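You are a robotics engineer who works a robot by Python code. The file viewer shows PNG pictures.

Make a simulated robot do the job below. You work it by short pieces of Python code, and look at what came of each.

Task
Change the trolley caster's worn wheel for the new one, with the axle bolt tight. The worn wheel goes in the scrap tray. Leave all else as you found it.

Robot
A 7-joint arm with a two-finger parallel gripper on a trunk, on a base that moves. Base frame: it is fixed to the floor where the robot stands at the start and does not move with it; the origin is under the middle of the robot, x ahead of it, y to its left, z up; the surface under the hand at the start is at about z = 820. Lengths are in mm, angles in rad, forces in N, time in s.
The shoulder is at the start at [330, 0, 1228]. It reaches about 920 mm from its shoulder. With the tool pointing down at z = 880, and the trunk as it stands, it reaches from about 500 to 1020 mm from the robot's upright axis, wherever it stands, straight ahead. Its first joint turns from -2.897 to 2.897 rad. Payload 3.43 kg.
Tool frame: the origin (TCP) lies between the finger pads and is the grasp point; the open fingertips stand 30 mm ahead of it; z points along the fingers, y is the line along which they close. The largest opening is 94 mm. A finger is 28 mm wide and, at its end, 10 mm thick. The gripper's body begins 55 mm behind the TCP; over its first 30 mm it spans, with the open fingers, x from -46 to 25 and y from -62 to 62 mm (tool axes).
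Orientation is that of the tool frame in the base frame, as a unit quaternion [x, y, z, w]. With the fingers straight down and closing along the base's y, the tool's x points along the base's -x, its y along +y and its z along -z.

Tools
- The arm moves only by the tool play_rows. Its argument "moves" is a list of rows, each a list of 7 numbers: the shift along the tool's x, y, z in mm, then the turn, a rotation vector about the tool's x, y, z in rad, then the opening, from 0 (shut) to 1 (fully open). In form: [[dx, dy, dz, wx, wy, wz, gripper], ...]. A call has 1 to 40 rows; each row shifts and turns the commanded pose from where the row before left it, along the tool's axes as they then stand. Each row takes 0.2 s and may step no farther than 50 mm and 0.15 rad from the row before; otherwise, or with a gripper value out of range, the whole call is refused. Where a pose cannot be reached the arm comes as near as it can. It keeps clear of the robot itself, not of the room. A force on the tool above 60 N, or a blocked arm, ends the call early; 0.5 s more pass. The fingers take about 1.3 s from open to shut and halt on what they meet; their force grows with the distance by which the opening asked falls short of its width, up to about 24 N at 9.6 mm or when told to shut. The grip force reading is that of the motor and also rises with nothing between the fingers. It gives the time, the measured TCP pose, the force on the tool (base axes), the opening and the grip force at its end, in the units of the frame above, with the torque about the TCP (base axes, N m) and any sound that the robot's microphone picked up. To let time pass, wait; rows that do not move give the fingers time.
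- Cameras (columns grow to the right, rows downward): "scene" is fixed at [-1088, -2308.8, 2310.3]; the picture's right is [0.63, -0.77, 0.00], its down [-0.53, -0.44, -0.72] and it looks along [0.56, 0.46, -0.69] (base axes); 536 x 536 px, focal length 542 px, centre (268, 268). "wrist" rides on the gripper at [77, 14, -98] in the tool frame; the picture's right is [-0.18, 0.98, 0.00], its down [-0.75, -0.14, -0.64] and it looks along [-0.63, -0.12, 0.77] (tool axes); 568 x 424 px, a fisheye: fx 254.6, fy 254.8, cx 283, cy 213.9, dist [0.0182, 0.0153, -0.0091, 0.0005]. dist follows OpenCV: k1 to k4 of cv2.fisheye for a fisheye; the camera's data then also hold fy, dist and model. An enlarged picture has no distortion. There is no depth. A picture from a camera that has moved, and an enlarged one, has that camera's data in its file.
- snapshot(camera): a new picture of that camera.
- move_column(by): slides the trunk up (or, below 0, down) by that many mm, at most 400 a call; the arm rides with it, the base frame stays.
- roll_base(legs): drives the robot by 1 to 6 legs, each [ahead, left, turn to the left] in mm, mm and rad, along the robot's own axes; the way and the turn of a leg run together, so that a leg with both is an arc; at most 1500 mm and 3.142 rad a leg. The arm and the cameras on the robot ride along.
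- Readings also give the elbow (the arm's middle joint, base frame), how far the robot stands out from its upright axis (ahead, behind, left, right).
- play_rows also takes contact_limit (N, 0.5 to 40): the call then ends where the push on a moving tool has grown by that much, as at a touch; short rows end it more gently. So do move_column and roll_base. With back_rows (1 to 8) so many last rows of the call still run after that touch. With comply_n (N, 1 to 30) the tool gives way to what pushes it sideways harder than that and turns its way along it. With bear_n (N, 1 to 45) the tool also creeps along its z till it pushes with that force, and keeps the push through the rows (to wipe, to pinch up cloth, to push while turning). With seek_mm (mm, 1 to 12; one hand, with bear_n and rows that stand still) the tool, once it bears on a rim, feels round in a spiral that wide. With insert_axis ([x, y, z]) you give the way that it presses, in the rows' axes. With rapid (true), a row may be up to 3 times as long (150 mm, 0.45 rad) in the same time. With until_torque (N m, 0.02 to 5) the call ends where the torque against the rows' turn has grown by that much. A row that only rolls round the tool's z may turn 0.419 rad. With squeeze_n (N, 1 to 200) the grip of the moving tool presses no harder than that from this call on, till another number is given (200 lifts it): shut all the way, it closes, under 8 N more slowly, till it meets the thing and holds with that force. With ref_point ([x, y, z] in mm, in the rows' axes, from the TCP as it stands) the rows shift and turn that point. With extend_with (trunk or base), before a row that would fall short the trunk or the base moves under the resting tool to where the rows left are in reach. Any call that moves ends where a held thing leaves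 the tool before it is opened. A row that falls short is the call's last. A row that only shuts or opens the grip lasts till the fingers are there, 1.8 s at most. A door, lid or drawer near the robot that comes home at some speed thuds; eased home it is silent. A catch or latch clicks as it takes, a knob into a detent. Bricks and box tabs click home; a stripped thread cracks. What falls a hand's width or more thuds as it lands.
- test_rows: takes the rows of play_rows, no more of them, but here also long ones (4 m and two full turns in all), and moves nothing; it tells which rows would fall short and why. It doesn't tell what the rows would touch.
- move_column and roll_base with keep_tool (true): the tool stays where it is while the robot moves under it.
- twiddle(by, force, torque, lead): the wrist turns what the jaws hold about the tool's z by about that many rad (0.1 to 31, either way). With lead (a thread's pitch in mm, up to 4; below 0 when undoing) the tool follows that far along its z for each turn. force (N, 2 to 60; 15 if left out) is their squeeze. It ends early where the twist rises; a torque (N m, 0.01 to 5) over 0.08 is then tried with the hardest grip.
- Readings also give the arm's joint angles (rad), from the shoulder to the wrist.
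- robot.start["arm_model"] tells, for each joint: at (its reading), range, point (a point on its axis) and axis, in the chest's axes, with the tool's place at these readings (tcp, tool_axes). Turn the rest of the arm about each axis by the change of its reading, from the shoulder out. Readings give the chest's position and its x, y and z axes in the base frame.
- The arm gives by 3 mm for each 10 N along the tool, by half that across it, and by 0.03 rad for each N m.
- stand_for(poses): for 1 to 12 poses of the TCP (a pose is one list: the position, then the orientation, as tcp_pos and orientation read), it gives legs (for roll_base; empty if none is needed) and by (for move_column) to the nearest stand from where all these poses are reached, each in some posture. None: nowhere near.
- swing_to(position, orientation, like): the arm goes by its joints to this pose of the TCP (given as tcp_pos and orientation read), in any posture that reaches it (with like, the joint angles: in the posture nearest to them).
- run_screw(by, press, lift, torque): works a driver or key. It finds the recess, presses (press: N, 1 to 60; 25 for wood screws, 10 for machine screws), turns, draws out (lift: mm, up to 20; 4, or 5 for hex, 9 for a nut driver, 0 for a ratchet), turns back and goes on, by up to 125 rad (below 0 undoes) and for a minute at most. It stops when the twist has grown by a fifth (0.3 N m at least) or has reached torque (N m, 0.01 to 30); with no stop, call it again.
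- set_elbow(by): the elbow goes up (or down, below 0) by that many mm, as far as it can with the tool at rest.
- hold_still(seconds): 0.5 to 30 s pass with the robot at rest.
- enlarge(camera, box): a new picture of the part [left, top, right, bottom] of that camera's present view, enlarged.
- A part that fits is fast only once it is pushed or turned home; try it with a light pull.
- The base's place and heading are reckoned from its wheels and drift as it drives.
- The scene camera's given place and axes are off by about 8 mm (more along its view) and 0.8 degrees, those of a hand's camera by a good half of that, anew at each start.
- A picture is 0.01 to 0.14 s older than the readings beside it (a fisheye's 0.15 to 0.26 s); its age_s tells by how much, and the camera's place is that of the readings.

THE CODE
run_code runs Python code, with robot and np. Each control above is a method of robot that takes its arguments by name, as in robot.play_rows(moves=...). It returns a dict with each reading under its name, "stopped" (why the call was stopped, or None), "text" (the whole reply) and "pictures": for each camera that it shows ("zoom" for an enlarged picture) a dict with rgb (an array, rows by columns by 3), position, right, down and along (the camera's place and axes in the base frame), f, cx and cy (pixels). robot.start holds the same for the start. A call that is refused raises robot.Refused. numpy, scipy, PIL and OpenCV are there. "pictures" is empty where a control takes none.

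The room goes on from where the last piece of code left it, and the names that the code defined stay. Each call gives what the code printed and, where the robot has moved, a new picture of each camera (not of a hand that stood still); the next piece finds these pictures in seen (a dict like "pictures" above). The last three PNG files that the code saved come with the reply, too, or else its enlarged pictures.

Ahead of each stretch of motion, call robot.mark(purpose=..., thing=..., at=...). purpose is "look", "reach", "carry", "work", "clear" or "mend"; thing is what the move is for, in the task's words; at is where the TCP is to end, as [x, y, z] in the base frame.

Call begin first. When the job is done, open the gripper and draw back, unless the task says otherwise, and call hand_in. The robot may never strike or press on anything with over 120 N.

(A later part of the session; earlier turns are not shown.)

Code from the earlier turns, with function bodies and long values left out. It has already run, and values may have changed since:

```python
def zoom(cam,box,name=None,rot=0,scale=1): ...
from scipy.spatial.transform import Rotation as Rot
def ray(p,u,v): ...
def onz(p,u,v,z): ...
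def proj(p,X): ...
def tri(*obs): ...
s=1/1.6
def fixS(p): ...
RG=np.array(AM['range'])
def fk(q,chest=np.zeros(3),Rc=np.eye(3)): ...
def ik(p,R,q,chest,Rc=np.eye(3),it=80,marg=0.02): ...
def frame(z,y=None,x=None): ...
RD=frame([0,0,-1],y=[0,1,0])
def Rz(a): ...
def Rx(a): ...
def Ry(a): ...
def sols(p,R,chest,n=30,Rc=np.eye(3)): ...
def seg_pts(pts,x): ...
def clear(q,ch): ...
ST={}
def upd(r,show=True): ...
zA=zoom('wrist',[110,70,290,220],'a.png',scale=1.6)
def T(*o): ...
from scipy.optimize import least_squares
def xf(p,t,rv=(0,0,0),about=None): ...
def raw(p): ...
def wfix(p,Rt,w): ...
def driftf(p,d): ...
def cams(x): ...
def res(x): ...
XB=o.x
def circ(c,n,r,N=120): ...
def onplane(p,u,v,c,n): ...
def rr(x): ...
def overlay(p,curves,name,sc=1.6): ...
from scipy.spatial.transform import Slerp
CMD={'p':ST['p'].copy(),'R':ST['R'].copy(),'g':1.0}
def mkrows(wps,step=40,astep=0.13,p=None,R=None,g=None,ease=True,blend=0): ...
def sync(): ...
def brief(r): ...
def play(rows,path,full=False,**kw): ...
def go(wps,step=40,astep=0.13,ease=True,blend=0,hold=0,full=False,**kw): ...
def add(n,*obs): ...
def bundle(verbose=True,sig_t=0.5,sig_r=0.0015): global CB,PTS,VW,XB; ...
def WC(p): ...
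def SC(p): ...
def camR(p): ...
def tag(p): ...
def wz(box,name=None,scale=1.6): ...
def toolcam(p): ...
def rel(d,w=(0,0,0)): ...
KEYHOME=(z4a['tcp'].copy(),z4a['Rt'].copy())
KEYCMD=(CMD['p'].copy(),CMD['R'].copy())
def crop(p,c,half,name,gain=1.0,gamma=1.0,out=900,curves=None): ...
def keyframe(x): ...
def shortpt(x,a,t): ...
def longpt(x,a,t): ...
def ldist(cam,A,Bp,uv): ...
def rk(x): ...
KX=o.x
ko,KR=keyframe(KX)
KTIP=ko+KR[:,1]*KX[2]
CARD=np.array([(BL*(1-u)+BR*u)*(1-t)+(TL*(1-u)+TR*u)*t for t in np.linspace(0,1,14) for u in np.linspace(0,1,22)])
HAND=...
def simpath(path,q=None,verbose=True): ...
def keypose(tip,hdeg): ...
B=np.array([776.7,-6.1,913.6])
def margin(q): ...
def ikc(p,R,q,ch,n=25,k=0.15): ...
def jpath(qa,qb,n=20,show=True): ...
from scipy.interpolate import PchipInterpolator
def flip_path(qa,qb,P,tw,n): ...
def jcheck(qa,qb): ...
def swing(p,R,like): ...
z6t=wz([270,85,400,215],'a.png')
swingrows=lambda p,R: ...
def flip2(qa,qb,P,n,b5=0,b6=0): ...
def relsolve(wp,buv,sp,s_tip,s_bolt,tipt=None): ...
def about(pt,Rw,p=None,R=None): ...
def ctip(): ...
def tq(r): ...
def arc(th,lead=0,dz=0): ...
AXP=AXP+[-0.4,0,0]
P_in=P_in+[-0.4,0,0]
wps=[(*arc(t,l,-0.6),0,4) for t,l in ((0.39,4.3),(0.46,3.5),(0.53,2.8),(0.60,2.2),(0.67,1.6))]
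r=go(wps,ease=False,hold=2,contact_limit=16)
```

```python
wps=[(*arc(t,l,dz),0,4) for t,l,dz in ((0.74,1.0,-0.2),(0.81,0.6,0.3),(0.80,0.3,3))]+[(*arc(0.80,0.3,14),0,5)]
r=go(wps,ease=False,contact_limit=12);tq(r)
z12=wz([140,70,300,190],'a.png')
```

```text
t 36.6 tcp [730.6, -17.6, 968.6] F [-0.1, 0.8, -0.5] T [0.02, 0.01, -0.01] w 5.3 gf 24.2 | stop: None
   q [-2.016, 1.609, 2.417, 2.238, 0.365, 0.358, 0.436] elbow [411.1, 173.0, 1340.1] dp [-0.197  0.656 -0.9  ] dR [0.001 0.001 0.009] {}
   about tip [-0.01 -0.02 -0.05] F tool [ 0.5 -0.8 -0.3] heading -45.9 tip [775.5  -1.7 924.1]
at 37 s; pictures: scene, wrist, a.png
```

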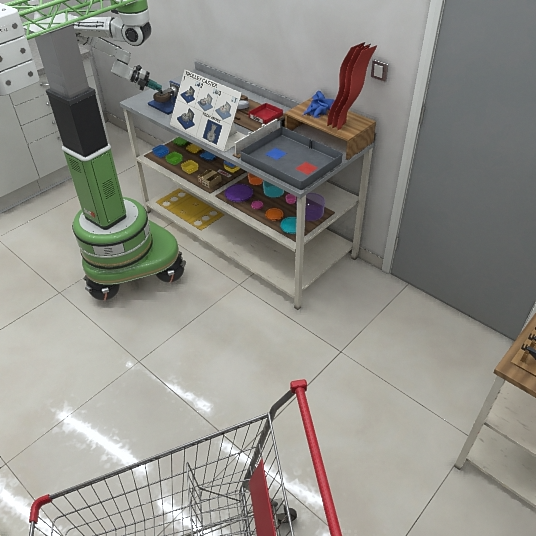

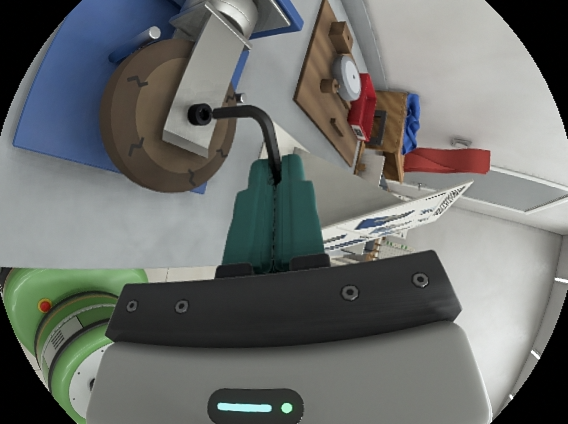

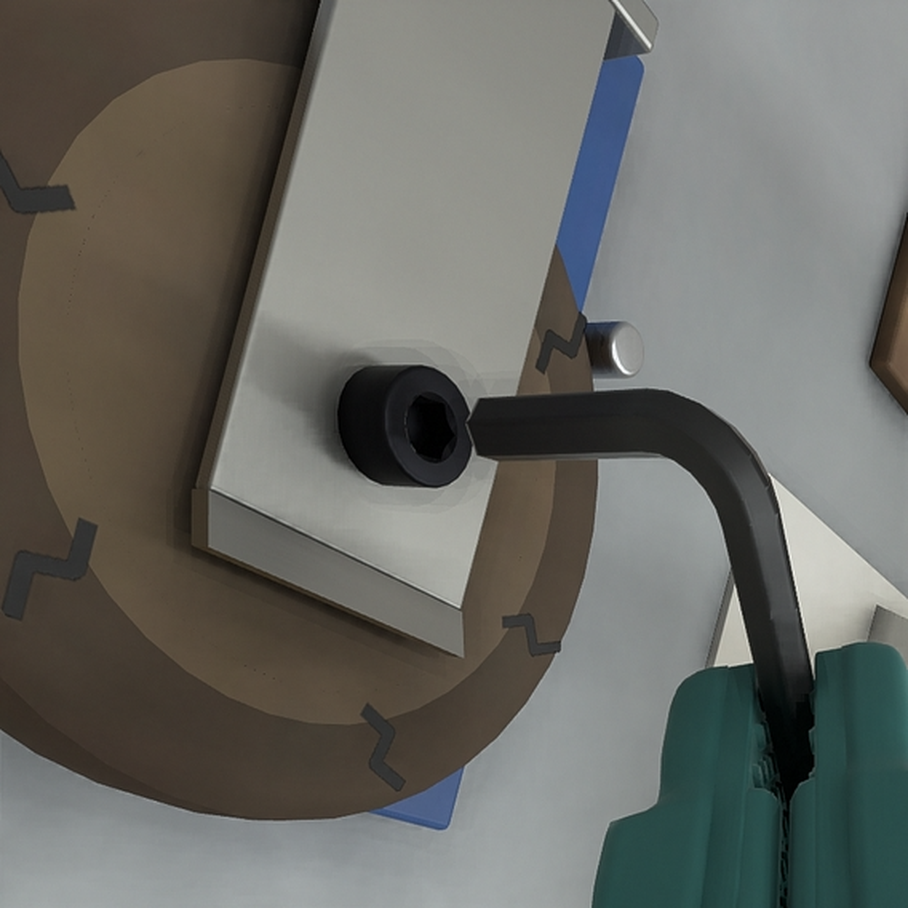

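```python
z12b=wz([205,85,295,175],'a.png')
ct=wfix(z6t,z6t['Rt'],XB[6:12])
print('tray',[onz(ct,u*s,v*s,868).round(1) for u,v in ((118,197),(616,133),(740,750),(285,893))])
print('floor',[onz(ct,u*s,v*s,834).round(1) for u,v in ((530,205),(640,738))])
print(tri((ct,727*s,748*s),(WC(zA),155*s,562*s)),tri((ct,610*s,145*s),(WC(zA),288*s,767*s)))
print(KEYHOME,KEYCMD)
sync()
for nm,p,R in [('key',KEYCMD[0],KEYCMD[1])]:
    q,e=ik(p,R,np.array([0.2,1.2,1.97,0.95,1.83,1.55,-1.24]),ST['ch'],ST['Rc']);print(nm,q,e,clear(q,ST['ch']))
for yaw in (0,90,180,270):
  for nm,p in (('bolt',[776,-4,932]),('block',[1092,-326,900]),('tray',[1030,-550,880])):
    R=Rz(np.radians(yaw))@RD
    for q in (np.array([-1,1.2,1.97,1.5,1.83,1.55,-1.24]),):
        q,e=ikc(np.array(p,float),R,q,ST['ch'],n=8);print(yaw,nm,q.round(2),round(e,3),round(clear(q,ST['ch'])))
```

```text
tray [array([1111.3, -491. ,  868. ]), array([1104.5, -623.6,  868. ]), array([ 955.2, -613.8,  868. ]), array([ 963. , -481.9,  868. ])]
floor [array([1101.6, -624.4,  834. ]), array([ 961.2, -614.9,  834. ])]
(array([ 957.763, -605.32 ,  872.419]), [0.28, 0.28]) (array([1100.992, -617.48 ,  869.117]), [1.71, 1.71])
(array([ 947.905, -445.902,  865.203]), array([[ 0.998, -0.051,  0.028],
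       [-0.059, -0.864,  0.501],
       [-0.001, -0.501, -0.865]])) (array([ 948.05 , -444.375,  863.213]), array([[ 0.998, -0.05 ,  0.029],
       [-0.058, -0.865,  0.499],
       [ 0.   , -0.5  , -0.866]]))
key [ 0.13   1.178  1.995  1.4    1.892  1.638 -1.633] 2.483810210551453e-06 120.03955150122161
0 bolt [-2.78  0.46  2.41  2.36  2.72  1.85 -2.9 ] 0.236 221
0 block [ 0.2   1.11  0.32  0.11  2.57  1.31 -2.96] 0.511 160
0 tray [ 0.52  1.07 -0.09  0.06  2.73  1.07 -2.94] 0.719 124
90 bolt [-1.86  1.19  2.28  2.46  2.36  1.48  0.8 ] 0.0 197
90 block [-0.38  1.22  1.86  1.46  1.9   1.26  0.38] 0.0 174
90 tray [0.18 1.17 1.77 1.13 1.86 1.23 0.18] 0.0 141
180 bolt [-1.88  1.16  2.27  2.46  2.36  1.51 -0.75] 0.0 197
180 block [-0.39  1.18  1.81  1.46  1.95  1.3  -1.17] 0.0 165
180 tray [ 0.17  1.13  1.71  1.13  1.92  1.27 -1.38] 0.0 130
270 bolt [-1.92  1.1   2.25  2.45  2.38  1.56 -2.28] 0.0 197
270 block [-0.39  0.97  1.55  1.43  2.17  1.51 -2.63] 0.0 116
270 tray [ 0.29  0.84  1.08  1.05  2.42  1.54 -2.73] 0.0 41
at 37 s; pictures: a.png
```

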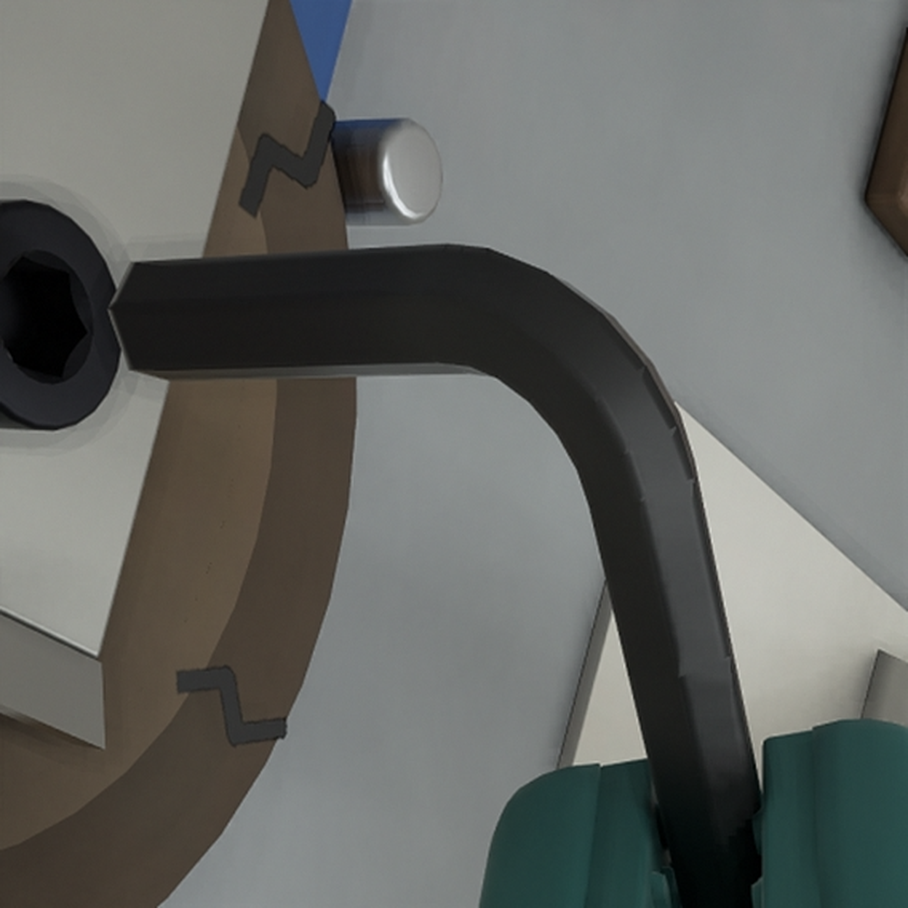

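```python
def fitkey(p,tips,shorts,longs,zprior=22.5,zs=1.0):
    tc=toolcam(p)
    def rk(x):
        r=[]
        for a,uv in tips: r+=list((proj(tc,shortpt(x,a,x[2]))*1.6-uv)/2)
        for a,uv in shorts: r.append(ldist(tc,shortpt(x,a,10),shortpt(x,a,30),uv)/2)
        for a,uv in longs:r.append(ldist(tc,longpt(x,a,10),longpt(x,a,40),uv)/3)
        r+=[(x[1]-zprior)/zs,x[3]/0.03,x[4]/0.04,(x[5]-0.6)/0.5,(x[6]-0.005)/0.005,(x[2]-32.95)/0.2]
        return r
    o=least_squares(rk,KX);print(o.x,o.cost);return o.x
KX0=KX.copy()
KX1=fitkey(z12b,[(0,(132,263)),(60,(108,308)),(120,(130,368))],[(0,(420,246)),(120,(420,363))],[(120,(601,550)),(120,(648,760)),(0,(710,550)),(0,(755,790))],zs=2)
ko1,KR1=keyframe(KX1);print(ko1+KR1[:,1]*KX1[2]-KTIP,Rot.from_matrix(KR1@KR.T).as_rotvec())
# hand pose that puts the key where it lay, given its new seat
def keyhand(off):
    o0,K0=keyframe(KX0);Ow=KEYHOME[0]+KEYHOME[1]@o0+off;Kw=KEYHOME[1]@K0
    R=Kw@KR1.T;return Ow-R@ko1,R
pD,RDn=keyhand(np.array([-5,-14,0]));print(pD)
Rm=Slerp([0,1],Rot.from_matrix([CMD['R'],RDn]))
wps=[(CMD['p']+[15,0,55],Rm(0.05).as_matrix(),0,30),([900,-70,1050],Rm(0.35).as_matrix(),0),([960,-270,1030],Rm(0.75).as_matrix(),0),(pD+[-3,0,80],RDn,0),(pD+[0,0,22],RDn,0,25)]
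rows,path=mkrows(wps,step=45,blend=1.5);q=simpath(path);print(robot.test_rows(moves=rows)['text'])
```

```text
[43.698 22.961 32.975  0.02  -0.034  0.645  0.005] 1.4694174166801708
[-0.607 -0.489 -0.559] [ 0.031 -0.045  0.001]
[ 941.897 -458.402  864.066]
rows 20 err 0.0001 arm-card 141 hand-card 76 margin 0.02 q [ 0.401  1.526  2.542  1.065 -1.894 -1.189  1.838] elbow [ 881.393 -334.584 1307.853]
every row is in reach
at 37 s; pictures: scene, wrist
```

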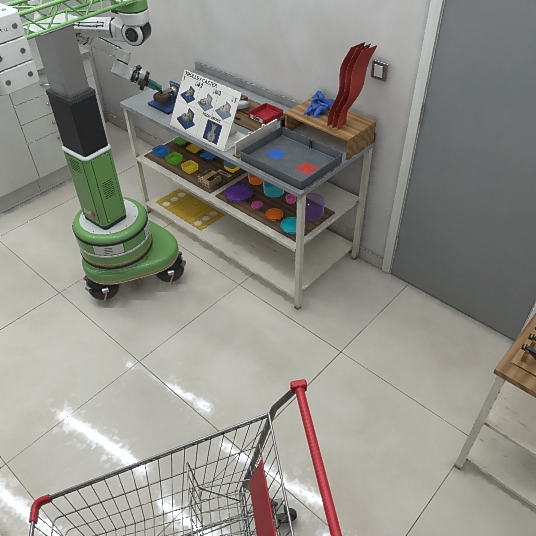

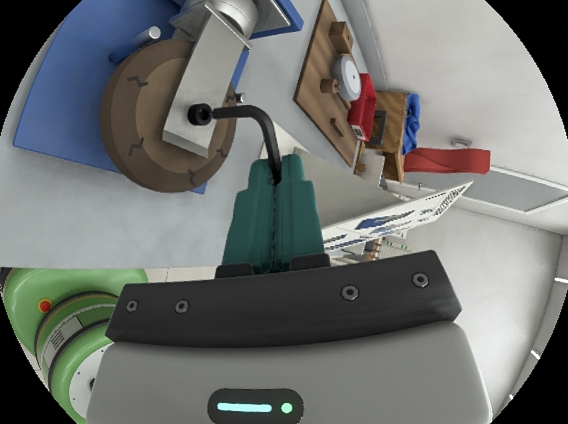

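```python
pA=pD+[0,0,22]
qK,e=ikc(pA,RDn,np.array([0.13,1.178,1.995,1.4,1.892,1.638,-1.633]),ST['ch'],n=4);print(qK,e)
def guided(qa,qb,P,n,wprog=lambda t:t):
    ts=[a for a,b in P];F=PchipInterpolator(ts,np.array([b for a,b in P],float));out=[];Q=[];q=qa.copy()
    for t in np.linspace(0,1,n+1)[1:]:
        ref=qa+(qb-qa)*t;q[4:]=qa[4:]+(qb-qa)[4:]*wprog(t)
        def f(y):
            qq=np.r_[y,q[4:]];return np.r_[(fk(qq,ST['ch'],ST['Rc'])[0]-F(t))/1.0,(y-ref[:4])*[1,1,3,1]]
        q[:4]=least_squares(f,np.clip(q[:4],RG[:4,0]+0.06,RG[:4,1]-0.06),bounds=(RG[:4,0]+0.05,RG[:4,1]-0.05)).x
        p,R,_,_=fk(q,ST['ch'],ST['Rc']);out.append((p,R));Q.append(q.copy())
    return out,np.array(Q)
def trace(path,q=None,every=2):
    q=ST['q'].copy() if q is None else q
    for i,pp in enumerate(path):
        q=simpath([pp],q,False);H=pp[0]+HAND@pp[1].T
        if i%every==0 or i==len(path)-1:print(pp[0].round(),pp[1][:,2].round(2),q.round(2),round(clear(q,ST['ch'])),round(np.linalg.norm(H[:,None]-CARD[None],axis=2).min()),round(H[:,2].min()))
    return q
Ra=keypose(B,-80)[1]
Rm=Slerp([0,1],Rot.from_matrix([keypose(B,-100)[1],RDn]))
wps=[(CMD['p']+[15,10,60],Slerp([0,1],Rot.from_matrix([CMD['R'],Ra]))(0.7).as_matrix(),0,30),([880,-40,1050],Rm(0.25).as_matrix(),0),([965,-240,1030],Rm(0.7).as_matrix(),0),(pD+[0,15,85],RDn,0),(pA,RDn,0,25)]
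rows,path=mkrows(wps,step=45,blend=1.5);trace(path);print(len(rows),robot.test_rows(moves=rows)['text'])
```

```text
[ 0.157  1.293  2.075  1.498  1.812  1.562 -1.717] 1.1246419878798715e-07
[733. -16. 978.] [ 0.55 -0.66 -0.51] [-1.99  1.63  2.39  2.23  0.37  0.41  0.43] 347 138 949
[ 745.  -11. 1012.] [ 0.37 -0.78 -0.51] [-1.88  1.71  2.3   2.19  0.38  0.63  0.41] 363 142 984
[ 778.  -16. 1033.] [ 0.19 -0.79 -0.59] [-1.7   1.79  2.25  2.18  0.42  0.69  0.36] 350 139 1003
[ 831.  -28. 1042.] [ 0.03 -0.71 -0.7 ] [-1.46  1.89  2.23  2.15  0.48  0.67  0.26] 326 136 1010
[ 878.  -57. 1046.] [-0.1  -0.58 -0.81] [-1.19  1.98  2.26  2.12  0.56  0.64  0.14] 299 130 1013
[ 913. -119. 1042.] [-0.06 -0.37 -0.93] [-0.84  2.13  2.43  2.27  0.92  0.32 -0.44] 241 79 1009
[ 944. -191. 1034.] [-0.02 -0.13 -0.99] [-0.56  2.14  2.52  2.31  1.67  0.39 -1.38] 210 91 1003
[ 958. -267. 1017.] [ 0.02  0.09 -1.  ] [-0.26  2.07  2.52  2.22  1.68  0.64 -1.66] 206 111 986
[ 953. -347.  988.] [ 0.05  0.27 -0.96] [ 0.03  1.94  2.51  2.05  1.55  0.86 -1.78] 180 107 954
[ 945. -418.  954.] [ 0.07  0.44 -0.9 ] [ 0.29  1.79  2.51  1.78  1.39  1.07 -1.77] 152 103 920
[ 942. -452.  912.] [ 0.07  0.47 -0.88] [ 0.39  1.66  2.51  1.58  1.37  1.13 -1.74] 142 113 878
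[ 942. -458.  886.] [ 0.07  0.47 -0.88] [ 0.42  1.59  2.52  1.5   1.38  1.12 -1.73] 136 126 852
23 every row is in reach
at 37 s; pictures: scene, wrist
```

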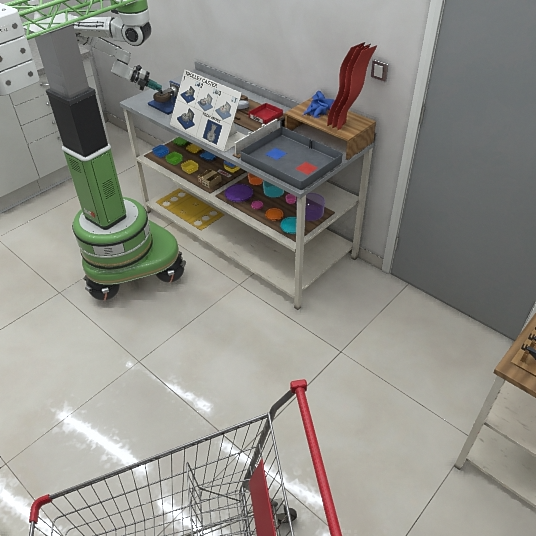

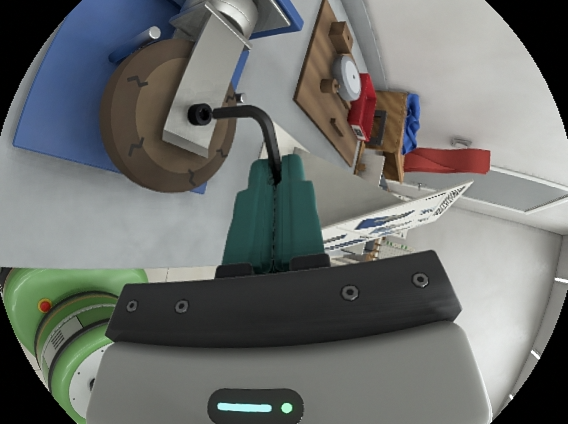

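```python
p1=CMD['p']+[12,8,45];R1=keypose(B,-62)[1]
qa,e=ik(p1,R1,ST['q'],ST['ch'],ST['Rc'])
qK,e=ikc(pD+[0,10,80],RDn,qK,ST['ch'],n=4)
o_,Q_=guided(qa,qK,[(0,p1),(0.35,[870,-40,1030]),(0.68,[945,-240,1015]),(1,pD+[0,10,80])],16,wprog=lambda t:t**0.85)
wps=[(p1,R1,0,30)]+[(p,R,0) for p,R in o_[:-1]]+[(pD+[0,10,80],RDn,0),(pA,RDn,0,25)]
rows,path=mkrows(wps,step=45,blend=1.0);trace(path);print(len(rows),robot.test_rows(moves=rows)['text'])
```

```text
[733. -16. 979.] [ 0.55 -0.66 -0.51] [-1.99  1.64  2.39  2.23  0.37  0.42  0.43] 347 138 950
[ 748.  -11. 1011.] [ 0.36 -0.77 -0.52] [-1.87  1.72  2.31  2.19  0.37  0.62  0.39] 362 143 982
[ 774.  -12. 1020.] [ 0.13 -0.78 -0.61] [-1.64  1.81  2.31  2.14  0.4   0.69  0.27] 350 143 988
[ 804.  -16. 1025.] [-0.08 -0.7  -0.71] [-1.39  1.9   2.33  2.1   0.44  0.74  0.14] 331 142 990
[ 837.  -26. 1028.] [-0.27 -0.55 -0.79] [-1.14  1.98  2.39  2.06  0.5   0.78 -0.02] 311 143 992
[ 871.  -44. 1030.] [-0.39 -0.34 -0.85] [-0.88  2.05  2.47  2.02  0.57  0.8  -0.21] 289 126 993
[ 906.  -93. 1027.] [-0.44 -0.11 -0.89] [-0.62  2.06  2.51  2.01  0.71  0.83 -0.47] 258 97 993
[ 934. -172. 1021.] [-0.4   0.11 -0.91] [-0.33  2.05  2.54  1.99  0.84  0.85 -0.73] 244 102 988
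[ 944. -257. 1011.] [-0.28  0.29 -0.91] [-0.09  2.01  2.54  1.97  1.02  0.9  -1.04] 233 106 976
[ 945. -341.  988.] [-0.13  0.39 -0.91] [ 0.13  1.93  2.54  1.9   1.17  0.97 -1.36] 199 109 953
[ 943. -420.  956.] [ 0.02  0.45 -0.89] [ 0.32  1.8   2.53  1.74  1.29  1.06 -1.65] 160 109 922
[ 942. -454.  912.] [ 0.07  0.47 -0.88] [ 0.41  1.67  2.54  1.58  1.34  1.11 -1.73] 142 113 878
[ 942. -458.  886.] [ 0.07  0.47 -0.88] [ 0.44  1.6   2.54  1.5   1.35  1.1  -1.72] 135 126 852
25 every row is in reach
at 37 s; pictures: scene, wrist
```

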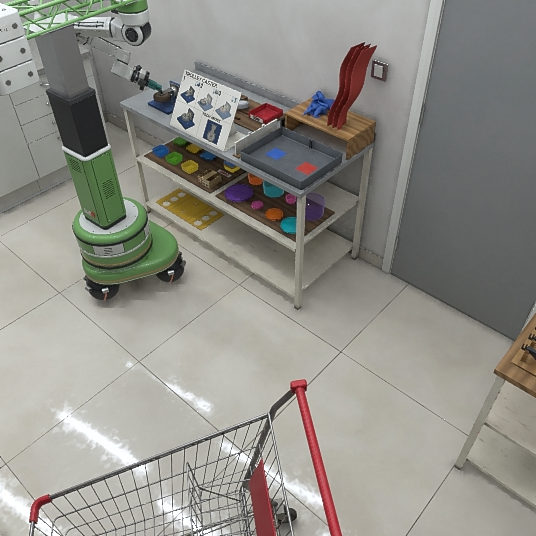

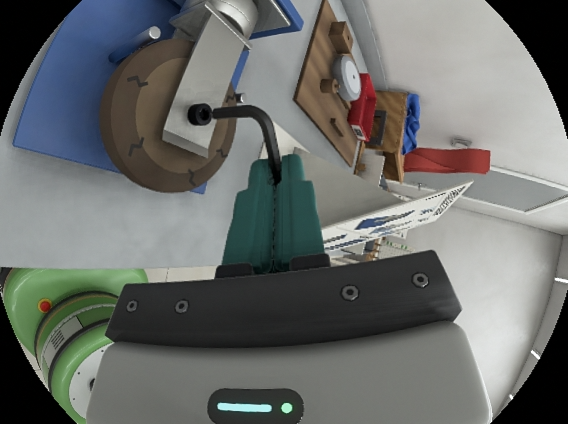

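```python
robot.mark(purpose='carry',thing='hex key',at=list(map(float,pD)))
r=play(rows,path)
z13=wz([170,60,340,230],'a.png')
```

```text
t 43.3 tcp [940.9, -458.6, 888.7] F [-0.5, -0.3, -1.3] T [0.02, 0.02, 0.0] w 5.3 gf 24.3 | stop: None
   q [0.147, 1.286, 2.061, 1.515, 1.831, 1.58, -1.724] elbow [895.4, -254.8, 1235.0] dp [-0.997 -0.198  2.634] dR [-0.    -0.007 -0.004] {}
at 43 s; pictures: scene, wrist, a.png
```

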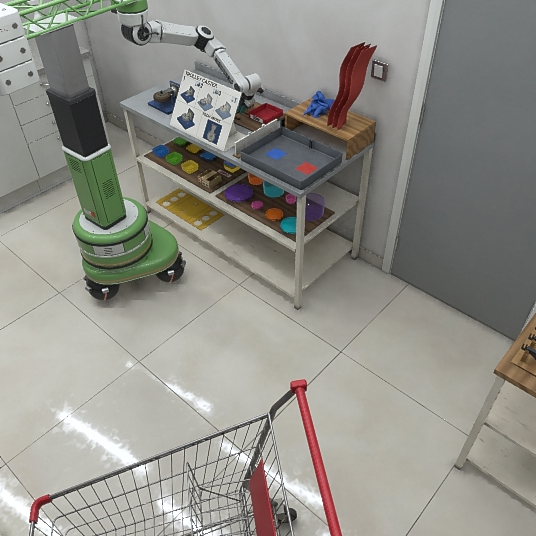

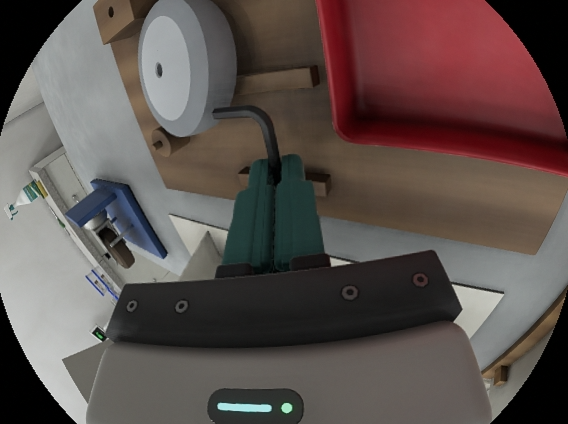

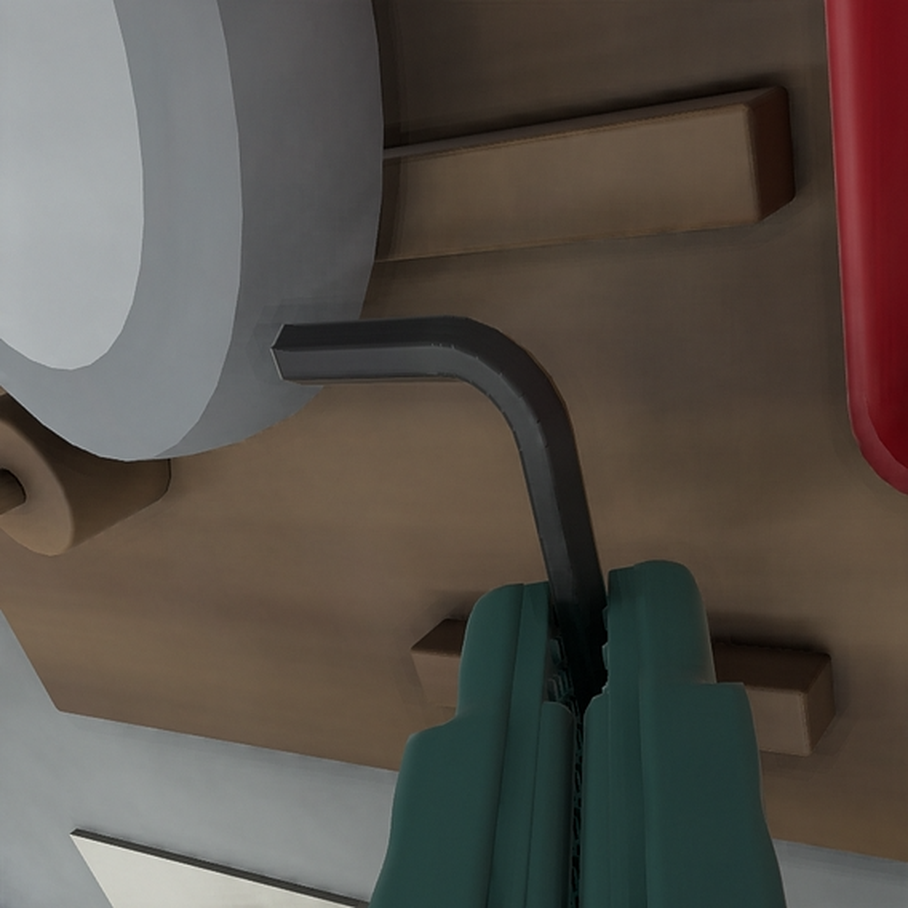

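```python
def locate(p,obs):
    """true tool position (map frame) from known points"""
    c=wfix(p,p['Rt'],XB[6:12])
    def f(x):
        cc=xf(c,x[:3],x[3:],about=p['tcp'])
        return np.r_[np.concatenate([(proj(cc,PTS[n] if isinstance(n,str) else n)*1.6-[u,v])/2.5 for n,u,v in obs]),x[:3]/3,x[3:]/0.003]
    o=least_squares(f,np.zeros(6));print('pose error',o.x[:3],o.x[3:]*1000,'res',o.fun[:-6].round(1));return p['tcp']+o.x[:3],Rot.from_rotvec(o.x[3:]).as_matrix()@p['Rt']
pt,Rt=locate(z13,[('r2a',763,222),('r2b',747,104),('r1a',810,756),('r1b',804,695),('r1d',412,649)])
print('bend',pt+Rt@ko1,'tip',pt+Rt@(ko1+KR1[:,1]*33),'axes',Rt@KR1)
o0,K0=keyframe(KX0);print('home bend',KEYHOME[0]+KEYHOME[1]@o0)
print('finger corners',[(pt+Rt@[x,y,z]).round(1) for x,y,z in((14,13,30),(-14,13,30),(14,18,5),(14,18,-10))])
```

```text
pose error [-0.969 -0.96   2.929] [ 0.649 -0.033  0.464] res [-1.6  0.   1.2  0.1  0.2  0.2  0.6 -0.5 -0.5  0.3]
bend [ 984.691 -450.699  873.937] tip [ 986.964 -417.779  873.618] axes [[ 0.998  0.069 -0.012]
 [-0.069  0.998  0.01 ]
 [ 0.013 -0.01   1.   ]]
home bend [ 992.032 -437.644  845.244]
finger corners [array([ 955. , -455.9,  860.6]), array([ 927.2, -453.6,  859.3]), array([ 952.9, -472. ,  880.2]), array([ 951.7, -479.1,  893.4])]
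at 43 s; pictures: none, as the robot has not moved
```

```python
p0=CMD['p'].copy()
wps=[(p0+[2,-5,-5],None,0,5),(p0+[2,-5,-25],None,0,5),(p0+[7.5,3,-25.5],None,0,4),(p0+[7.5,3,-30],None,0,1.2)]
r=go(wps,ease=False,contact_limit=3)
z14=wz([170,60,340,230],'a.png')
```

```text
t 45.3 tcp [942.2, -463.9, 864.1] F [0.8, -0.1, 1.5] T [0.01, 0.06, -0.01] w 5.3 gf 23.9 | stop: stopped in row 8: the force on the tool changed by as much as was asked; the commanded pose now lies on the row's line, as far along as the tool got
   q [0.187, 1.246, 2.075, 1.421, 1.845, 1.541, -1.691] elbow [881.7, -269.3, 1221.4] dp [-7.197 -8.498  8.034] dR [-0.004 -0.007 -0.002] {}
at 45 s; pictures: scene, wrist, a.png
```

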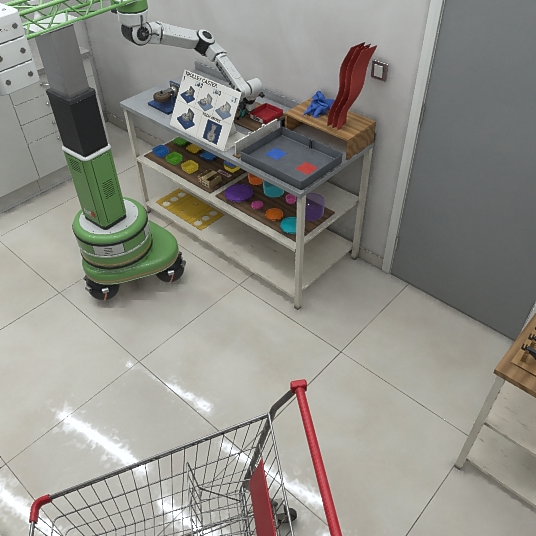

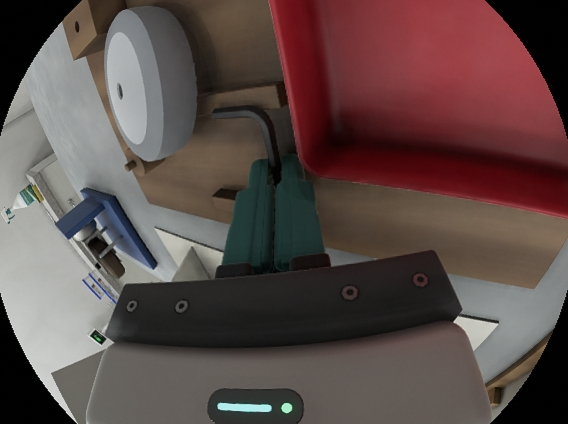

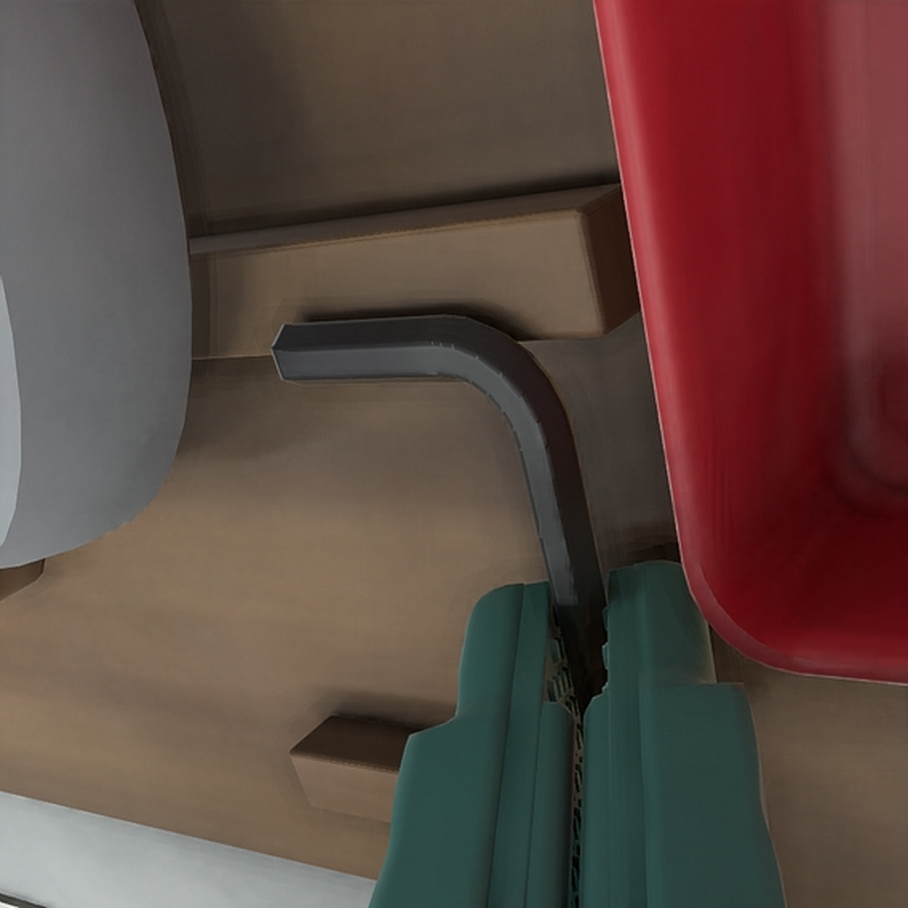

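```python
pt,Rt=locate(z14,[('r2a',604,335),('r2b',581,208),('r1d',290,755)])
print('bend',pt+Rt@ko1,'tip',pt+Rt@(ko1+KR1[:,1]*33),'end',pt+Rt@(ko1-KR1[:,0]*88))
print('finger corners',[(pt+Rt@[x,y,z]).round(1) for x,y,z in((14,13,30),(-14,13,30),(14,18,5),(14,18,-10))])
```

```text
pose error [-1.529 -0.176 -2.629] [-0.012  0.254 -1.648] res [-0.4  0.2  0.7  0.1 -0.4 -0.5]
bend [ 987.708 -455.793  844.608] tip [ 990.047 -422.878  844.234] end [ 899.932 -449.562  843.887]
finger corners [array([ 958. , -460.9,  831.4]), array([ 930.1, -458.6,  830.3]), array([ 955.9, -477. ,  851. ]), array([ 954.8, -484.1,  864.2])]
at 45 s; pictures: none, as the robot has not moved
```

```python
p0=CMD['p'].copy()
wps=[(p0+[1,1,1.5],None,0,3),(p0+[5,8,1.5],None,0,3),(p0+[5,8,0.2],None,0,1.5)]
r=go(wps,ease=False,hold=2,contact_limit=5)
z14=wz([170,60,340,230],'a.png')
```

```text
t 46.9 tcp [949.2, -455.4, 863.7] F [0.9, -0.3, 3.3] T [-0.01, 0.05, 0.03] w 5.3 gf 23.7 | stop: None
   q [0.169, 1.25, 2.082, 1.428, 1.848, 1.536, -1.682] elbow [885.2, -258.1, 1221.1] dp [ 2.   0.5 -0.6] dR [ 0.002  0.002 -0.001] {'mean force': [1.16, -0.34, 2.41]}
at 47 s; pictures: scene, wrist, a.png
```

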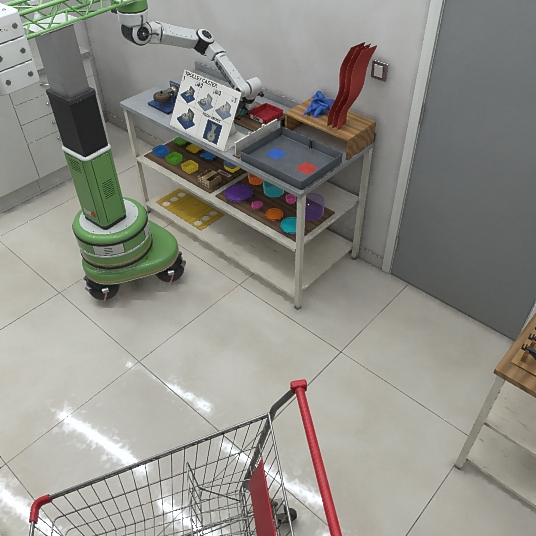

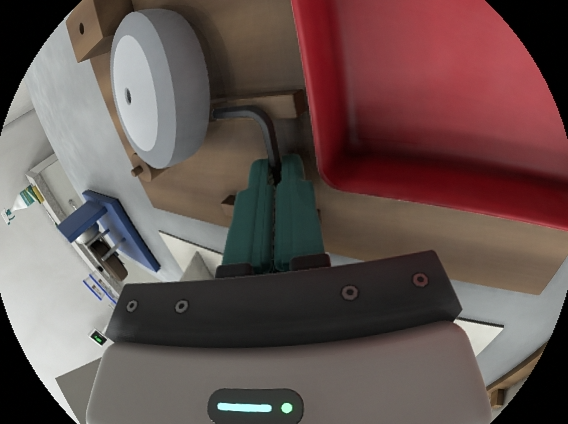

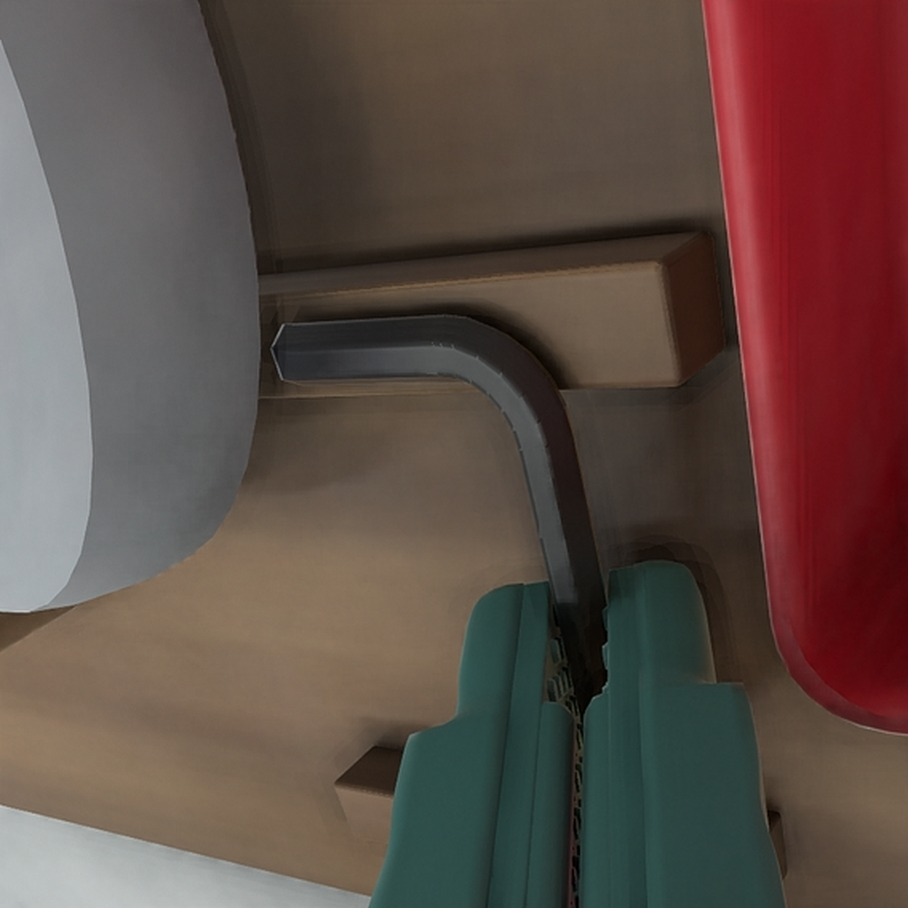

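```python
KEYHOME2=(z14['tcp'].copy(),z14['Rt'].copy(),ST['p'].copy())
for dz in (0,55):
  ch=ST['ch']+[0,0,dz]
  for yaw,nm,p in ((140,'bolt',[776,-4,938]),(140,'boltup',[776,-4,1020]),(177,'wheel',[745,-4,905]),(177,'out',[665,0,905]),(177,'outup',[665,0,990]),(177,'over',[780,0,1020]),(140,'block',[1092,-326,900]),(90,'tray',[1033,-521,870])):
    R=Rz(np.radians(yaw))@RD
    q=np.array([-1.9,1.2,2.2,2.4,2.3,1.5,-0.5]) if p[1]>-100 else np.array([-.2,1.2,1.9,1.4,1.9,1.3,0])
    q,e=ikc(np.array(p,float),R,q,ch,n=10);print(dz,yaw,nm,q.round(2),round(e,3),'m',round(margin(q),2),round(clear(q,ch)),fk(q,ch)[2][3].round())
```

```text
0 140 bolt [-1.88  1.17  2.26  2.47  2.35  1.51 -0.06] 0.0 m 0.1 199 [ 476.  154. 1188.]
0 140 boltup [-1.84  1.06  1.9   2.43  2.06  1.78  0.05] 0.176 m 0.13 251 [ 501.  145. 1164.]
0 177 wheel [-2.05  1.07  2.38  2.44  2.49  1.53 -0.57] 0.0 m 0.13 198 [ 429.  117. 1153.]
0 177 out [-2.47  1.02  2.55  2.53  2.64  1.59 -0.29] 0.0 m 0.02 233 [ 327.   32. 1136.]
0 177 outup [-2.59  0.69  2.26  2.46  2.53  1.95  0.03] 0.269 m 0.05 269 [ 379.  -32. 1055.]
0 177 over [-1.83  1.06  1.89  2.43  2.06  1.78 -0.59] 0.162 m 0.13 253 [ 501.  146. 1165.]
0 140 block [-0.38  1.19  1.83  1.46  1.93  1.29 -0.48] 0.0 m 0.72 168 [ 880.  -77. 1210.]
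0 90 tray [0.09 1.15 1.79 1.2  1.9  1.23 0.18] 0.0 m 0.77 136 [ 881. -238. 1197.]
55 140 bolt [-1.93  1.05  2.35  2.33  2.47  1.48  0.03] 0.0 m 0.22 199 [ 467.  128. 1204.]
55 140 boltup [-1.89  1.17  2.19  2.53  2.29  1.58 -0.06] 0.0 m 0.04 236 [ 473.  155. 1246.]
55 177 wheel [-2.11  0.96  2.45  2.29  2.59  1.47 -0.48] 0.0 m 0.11 198 [ 423.   87. 1174.]
55 177 out [-2.33  1.05  2.4   2.42  2.47  1.54 -0.36] 0.2 m 0.15 265 [ 357.   70. 1201.]
55 177 outup [-2.69  0.75  2.47  2.48  2.67  1.84  0.01] 0.116 m 0.09 257 [ 351.  -50. 1119.]
55 177 over [-1.87  1.2   2.18  2.51  2.27  1.55 -0.71] 0.0 m 0.05 239 [ 479.  161. 1255.]
55 140 block [-0.34  1.09  1.83  1.31  1.99  1.22 -0.41] 0.0 m 0.73 166 [ 869.  -98. 1232.]
55 90 tray [0.18 1.06 1.77 0.99 1.92 1.14 0.27] 0.0 m 0.79 141 [ 858. -265. 1223.]
at 47 s; pictures: none, as the robot has not moved
```

```python
PO=[(Rz(np.radians(y))@RD,n,p) for y,n,p in ((140,'bolt',[776,-4,938]),(140,'boltup',[776,-4,1020]),(177,'wheel',[745,-4,905]),(177,'out',[665,0,905]),(177,'outup',[665,0,990]),(140,'block',[1092,-326,890]),(90,'tray',[1033,-521,865]))]
PO+=[(KEYHOME[1],'key',KEYHOME[0]),(keypose(B,-93)[1],'k93',keypose(B,-93)[0]),(keypose(B,-140)[1],'k140',keypose(B,-140)[0]),(keypose(B,-50)[1],'k50',keypose(B,-50)[0])]
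Rn=frame([-0.152,-0.183,-0.971],x=[0.64,0.77,0]);PO+=[(Rn,'new',[1005,-397,885])]
for d in ([0,-100,55],[-60,-80,55],[-60,-140,55],[-100,-60,55]):
    ch=ST['ch']+d;o=[]
    for R,nm,p in PO:
        q=np.array([-1.7,1.2,2.2,2.2,2.3,1.5,-0.5]) if p[1]>-100 else np.array([-.2,1.2,1.9,1.4,1.9,1.3,-1])
        if nm[0]=='k' and nm!='key':q=np.array([-1.7,1.4,2.1,1.9,0.8,1.3,0.4])
        q,e=ikc(np.array(p,float),R,q,ch,n=8);o.append(f"{nm}:{'X' if e>1e-3 else ''}{margin(q):.2f}/{clear(q,ch):.0f}")
    print(d,' '.join(o))
```

```text
[0, -100, 55] bolt:0.36/199 boltup:0.22/236 wheel:0.29/198 out:0.20/233 outup:0.13/261 block:0.66/148 tray:0.65/143 key:0.42/125 k93:0.48/378 k140:0.26/323 k50:0.42/341 new:0.71/99
[-60, -80, 55] bolt:0.42/198 boltup:0.30/236 wheel:0.35/198 out:0.24/232 outup:0.16/261 block:0.76/139 tray:0.77/121 key:0.49/96 k93:0.51/381 k140:0.23/318 k50:0.43/341 new:0.79/101
[-60, -140, 55] bolt:0.48/198 boltup:0.43/236 wheel:0.43/198 out:0.34/232 outup:0.29/261 block:0.75/136 tray:0.71/120 key:0.46/95 k93:0.38/365 k140:0.08/250 k50:0.54/341 new:0.77/97
[-100, -60, 55] bolt:0.45/198 boltup:0.36/236 wheel:0.39/198 out:0.26/232 outup:0.19/261 block:X0.45/139 tray:X0.27/103 key:0.53/73 k93:0.54/384 k140:0.20/314 k50:0.43/341 new:0.81/104
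at 47 s; pictures: none, as the robot has not moved
```

```python
robot.mark(purpose='clear',thing='hex key',at=[946,-480,950])
p0=CMD['p'].copy();zt=CMD['R'][:,2].copy()
rows,path=mkrows([(p0+[0,0,0.8],None,0.14)],ease=False)
r2,p2=mkrows([(p0+[0,0,0.8],None,0.14)],p=path[-1][0],R=path[-1][1],g=0.14,ease=False)
rows+=r2*2;path+=p2*2
r2,p2=mkrows([(p0-zt*25+[0,0,1],None,0.14,10),(p0-zt*50+[0,0,45],None,0.25,30)],p=path[-1][0],R=path[-1][1],g=0.14,blend=0.8)
r=play(rows+r2,path+p2)
z15=wz([150,20,340,210],'a.png')
```

```text
t 50.5 tcp [945.3, -478.4, 951.4] F [0.5, -0.7, -0.5] T [-0.02, 0.01, 0.01] w 23.5 gf 0.1 | stop: None
   q [0.157, 1.381, 1.984, 1.574, 1.742, 1.66, -1.733] elbow [899.3, -259.4, 1270.6] dp [ 2.025  0.848 -1.939] dR [ 0.002  0.002 -0.001] {}
at 51 s; pictures: scene, wrist, a.png
```

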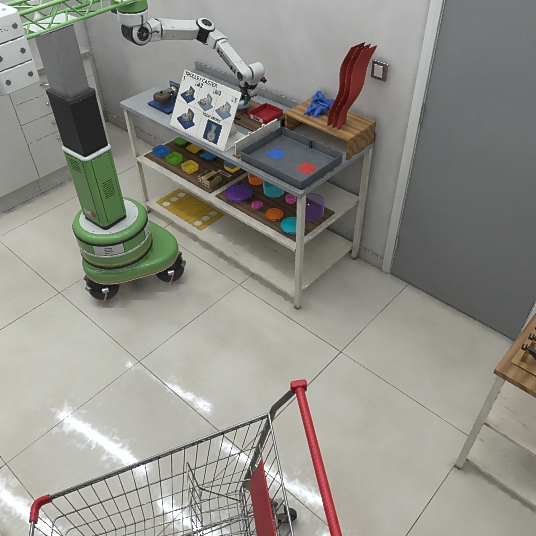

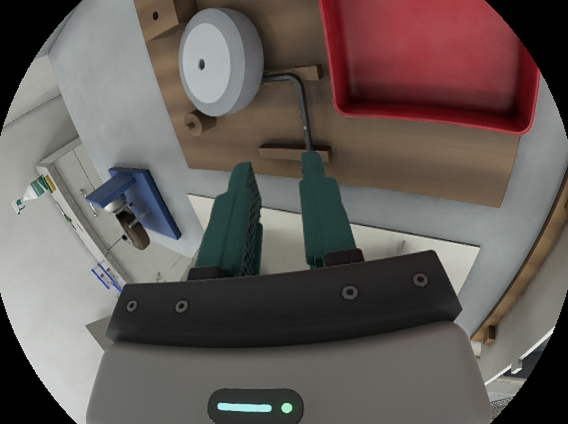

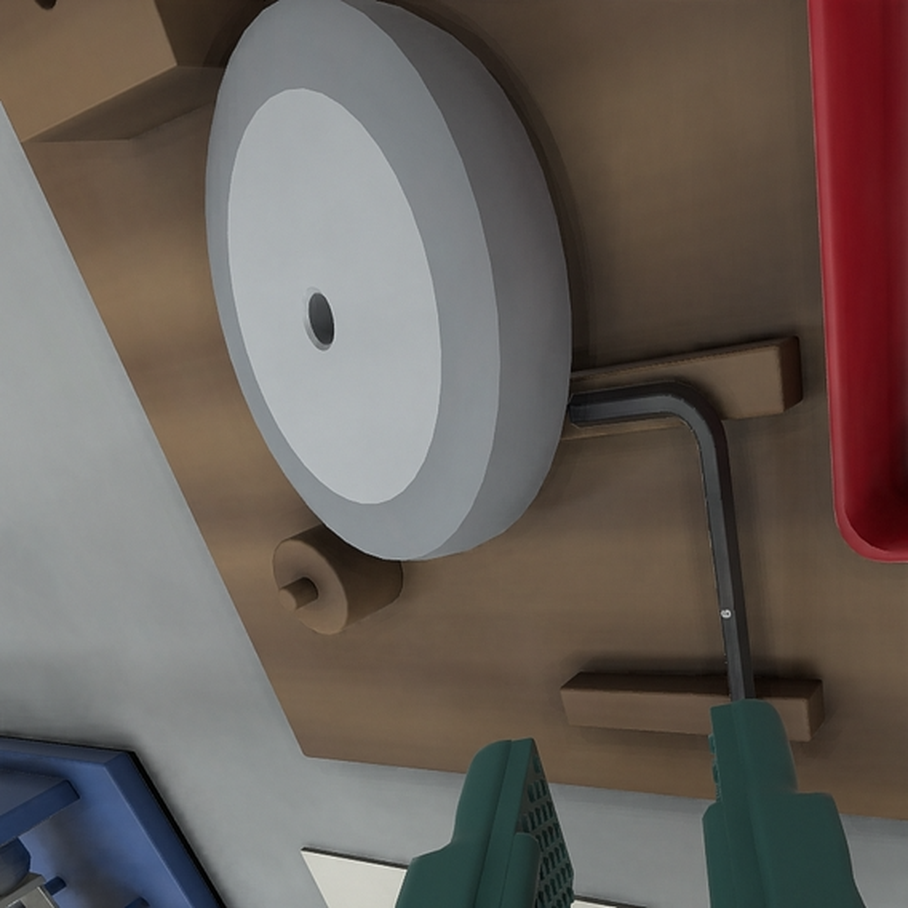

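```python
robot.mark(purpose='reach',thing='axle bolt',at=[776,-4,938])
r=upd(robot.move_column(by=55),False);brief(r)
r=upd(robot.roll_base(legs=[[0,-100,0]],keep_tool=True),True);sync()
z16=wz([140,0,360,200],'a.png')
```

```text
t 51.9 tcp [944.7, -478.6, 1005.8] F [-0.1, -0.1, -0.3] T [0.04, 0.02, -0.01] w 23.5 gf 0.1 | stop: None
   q [0.155, 1.377, 1.979, 1.574, 1.745, 1.663, -1.733] elbow [901.4, -259.6, 1322.4] dp [ 1.425  0.648 52.461] dR [ 0.002  0.002 -0.001] {}
clock: 54.5
tcp_pos: [943.5, -477.5, 1006.5]
orientation: [0.969, -0.036, 0.031, -0.243]
ft_force: [0.5, 0.1, 1.3]
ft_torque: [0.0, 0.02, -0.02]
gripper_width: 23.5
grasp_force: 0.0
joint angles: [-0.103, 1.424, 2.077, 1.859, 1.819, 1.632, -1.777]
elbow: [915.6, -265.9, 1338.6]
trunk travel left (down, up): [-605.0, 5.0]
robot x, y, heading: [219.1, -267.4, 0.002]
stands out: [818.0, 450.0, 323.0, 362.0]
chest position: [549.5, -267.7, 1410.5]
chest axes: [[1.0, 0.0003, -0.0002], [-0.0003, 1.0, -0.0002], [0.0002, 0.0002, 1.0]]
at 54 s; pictures: scene, wrist, a.png
```

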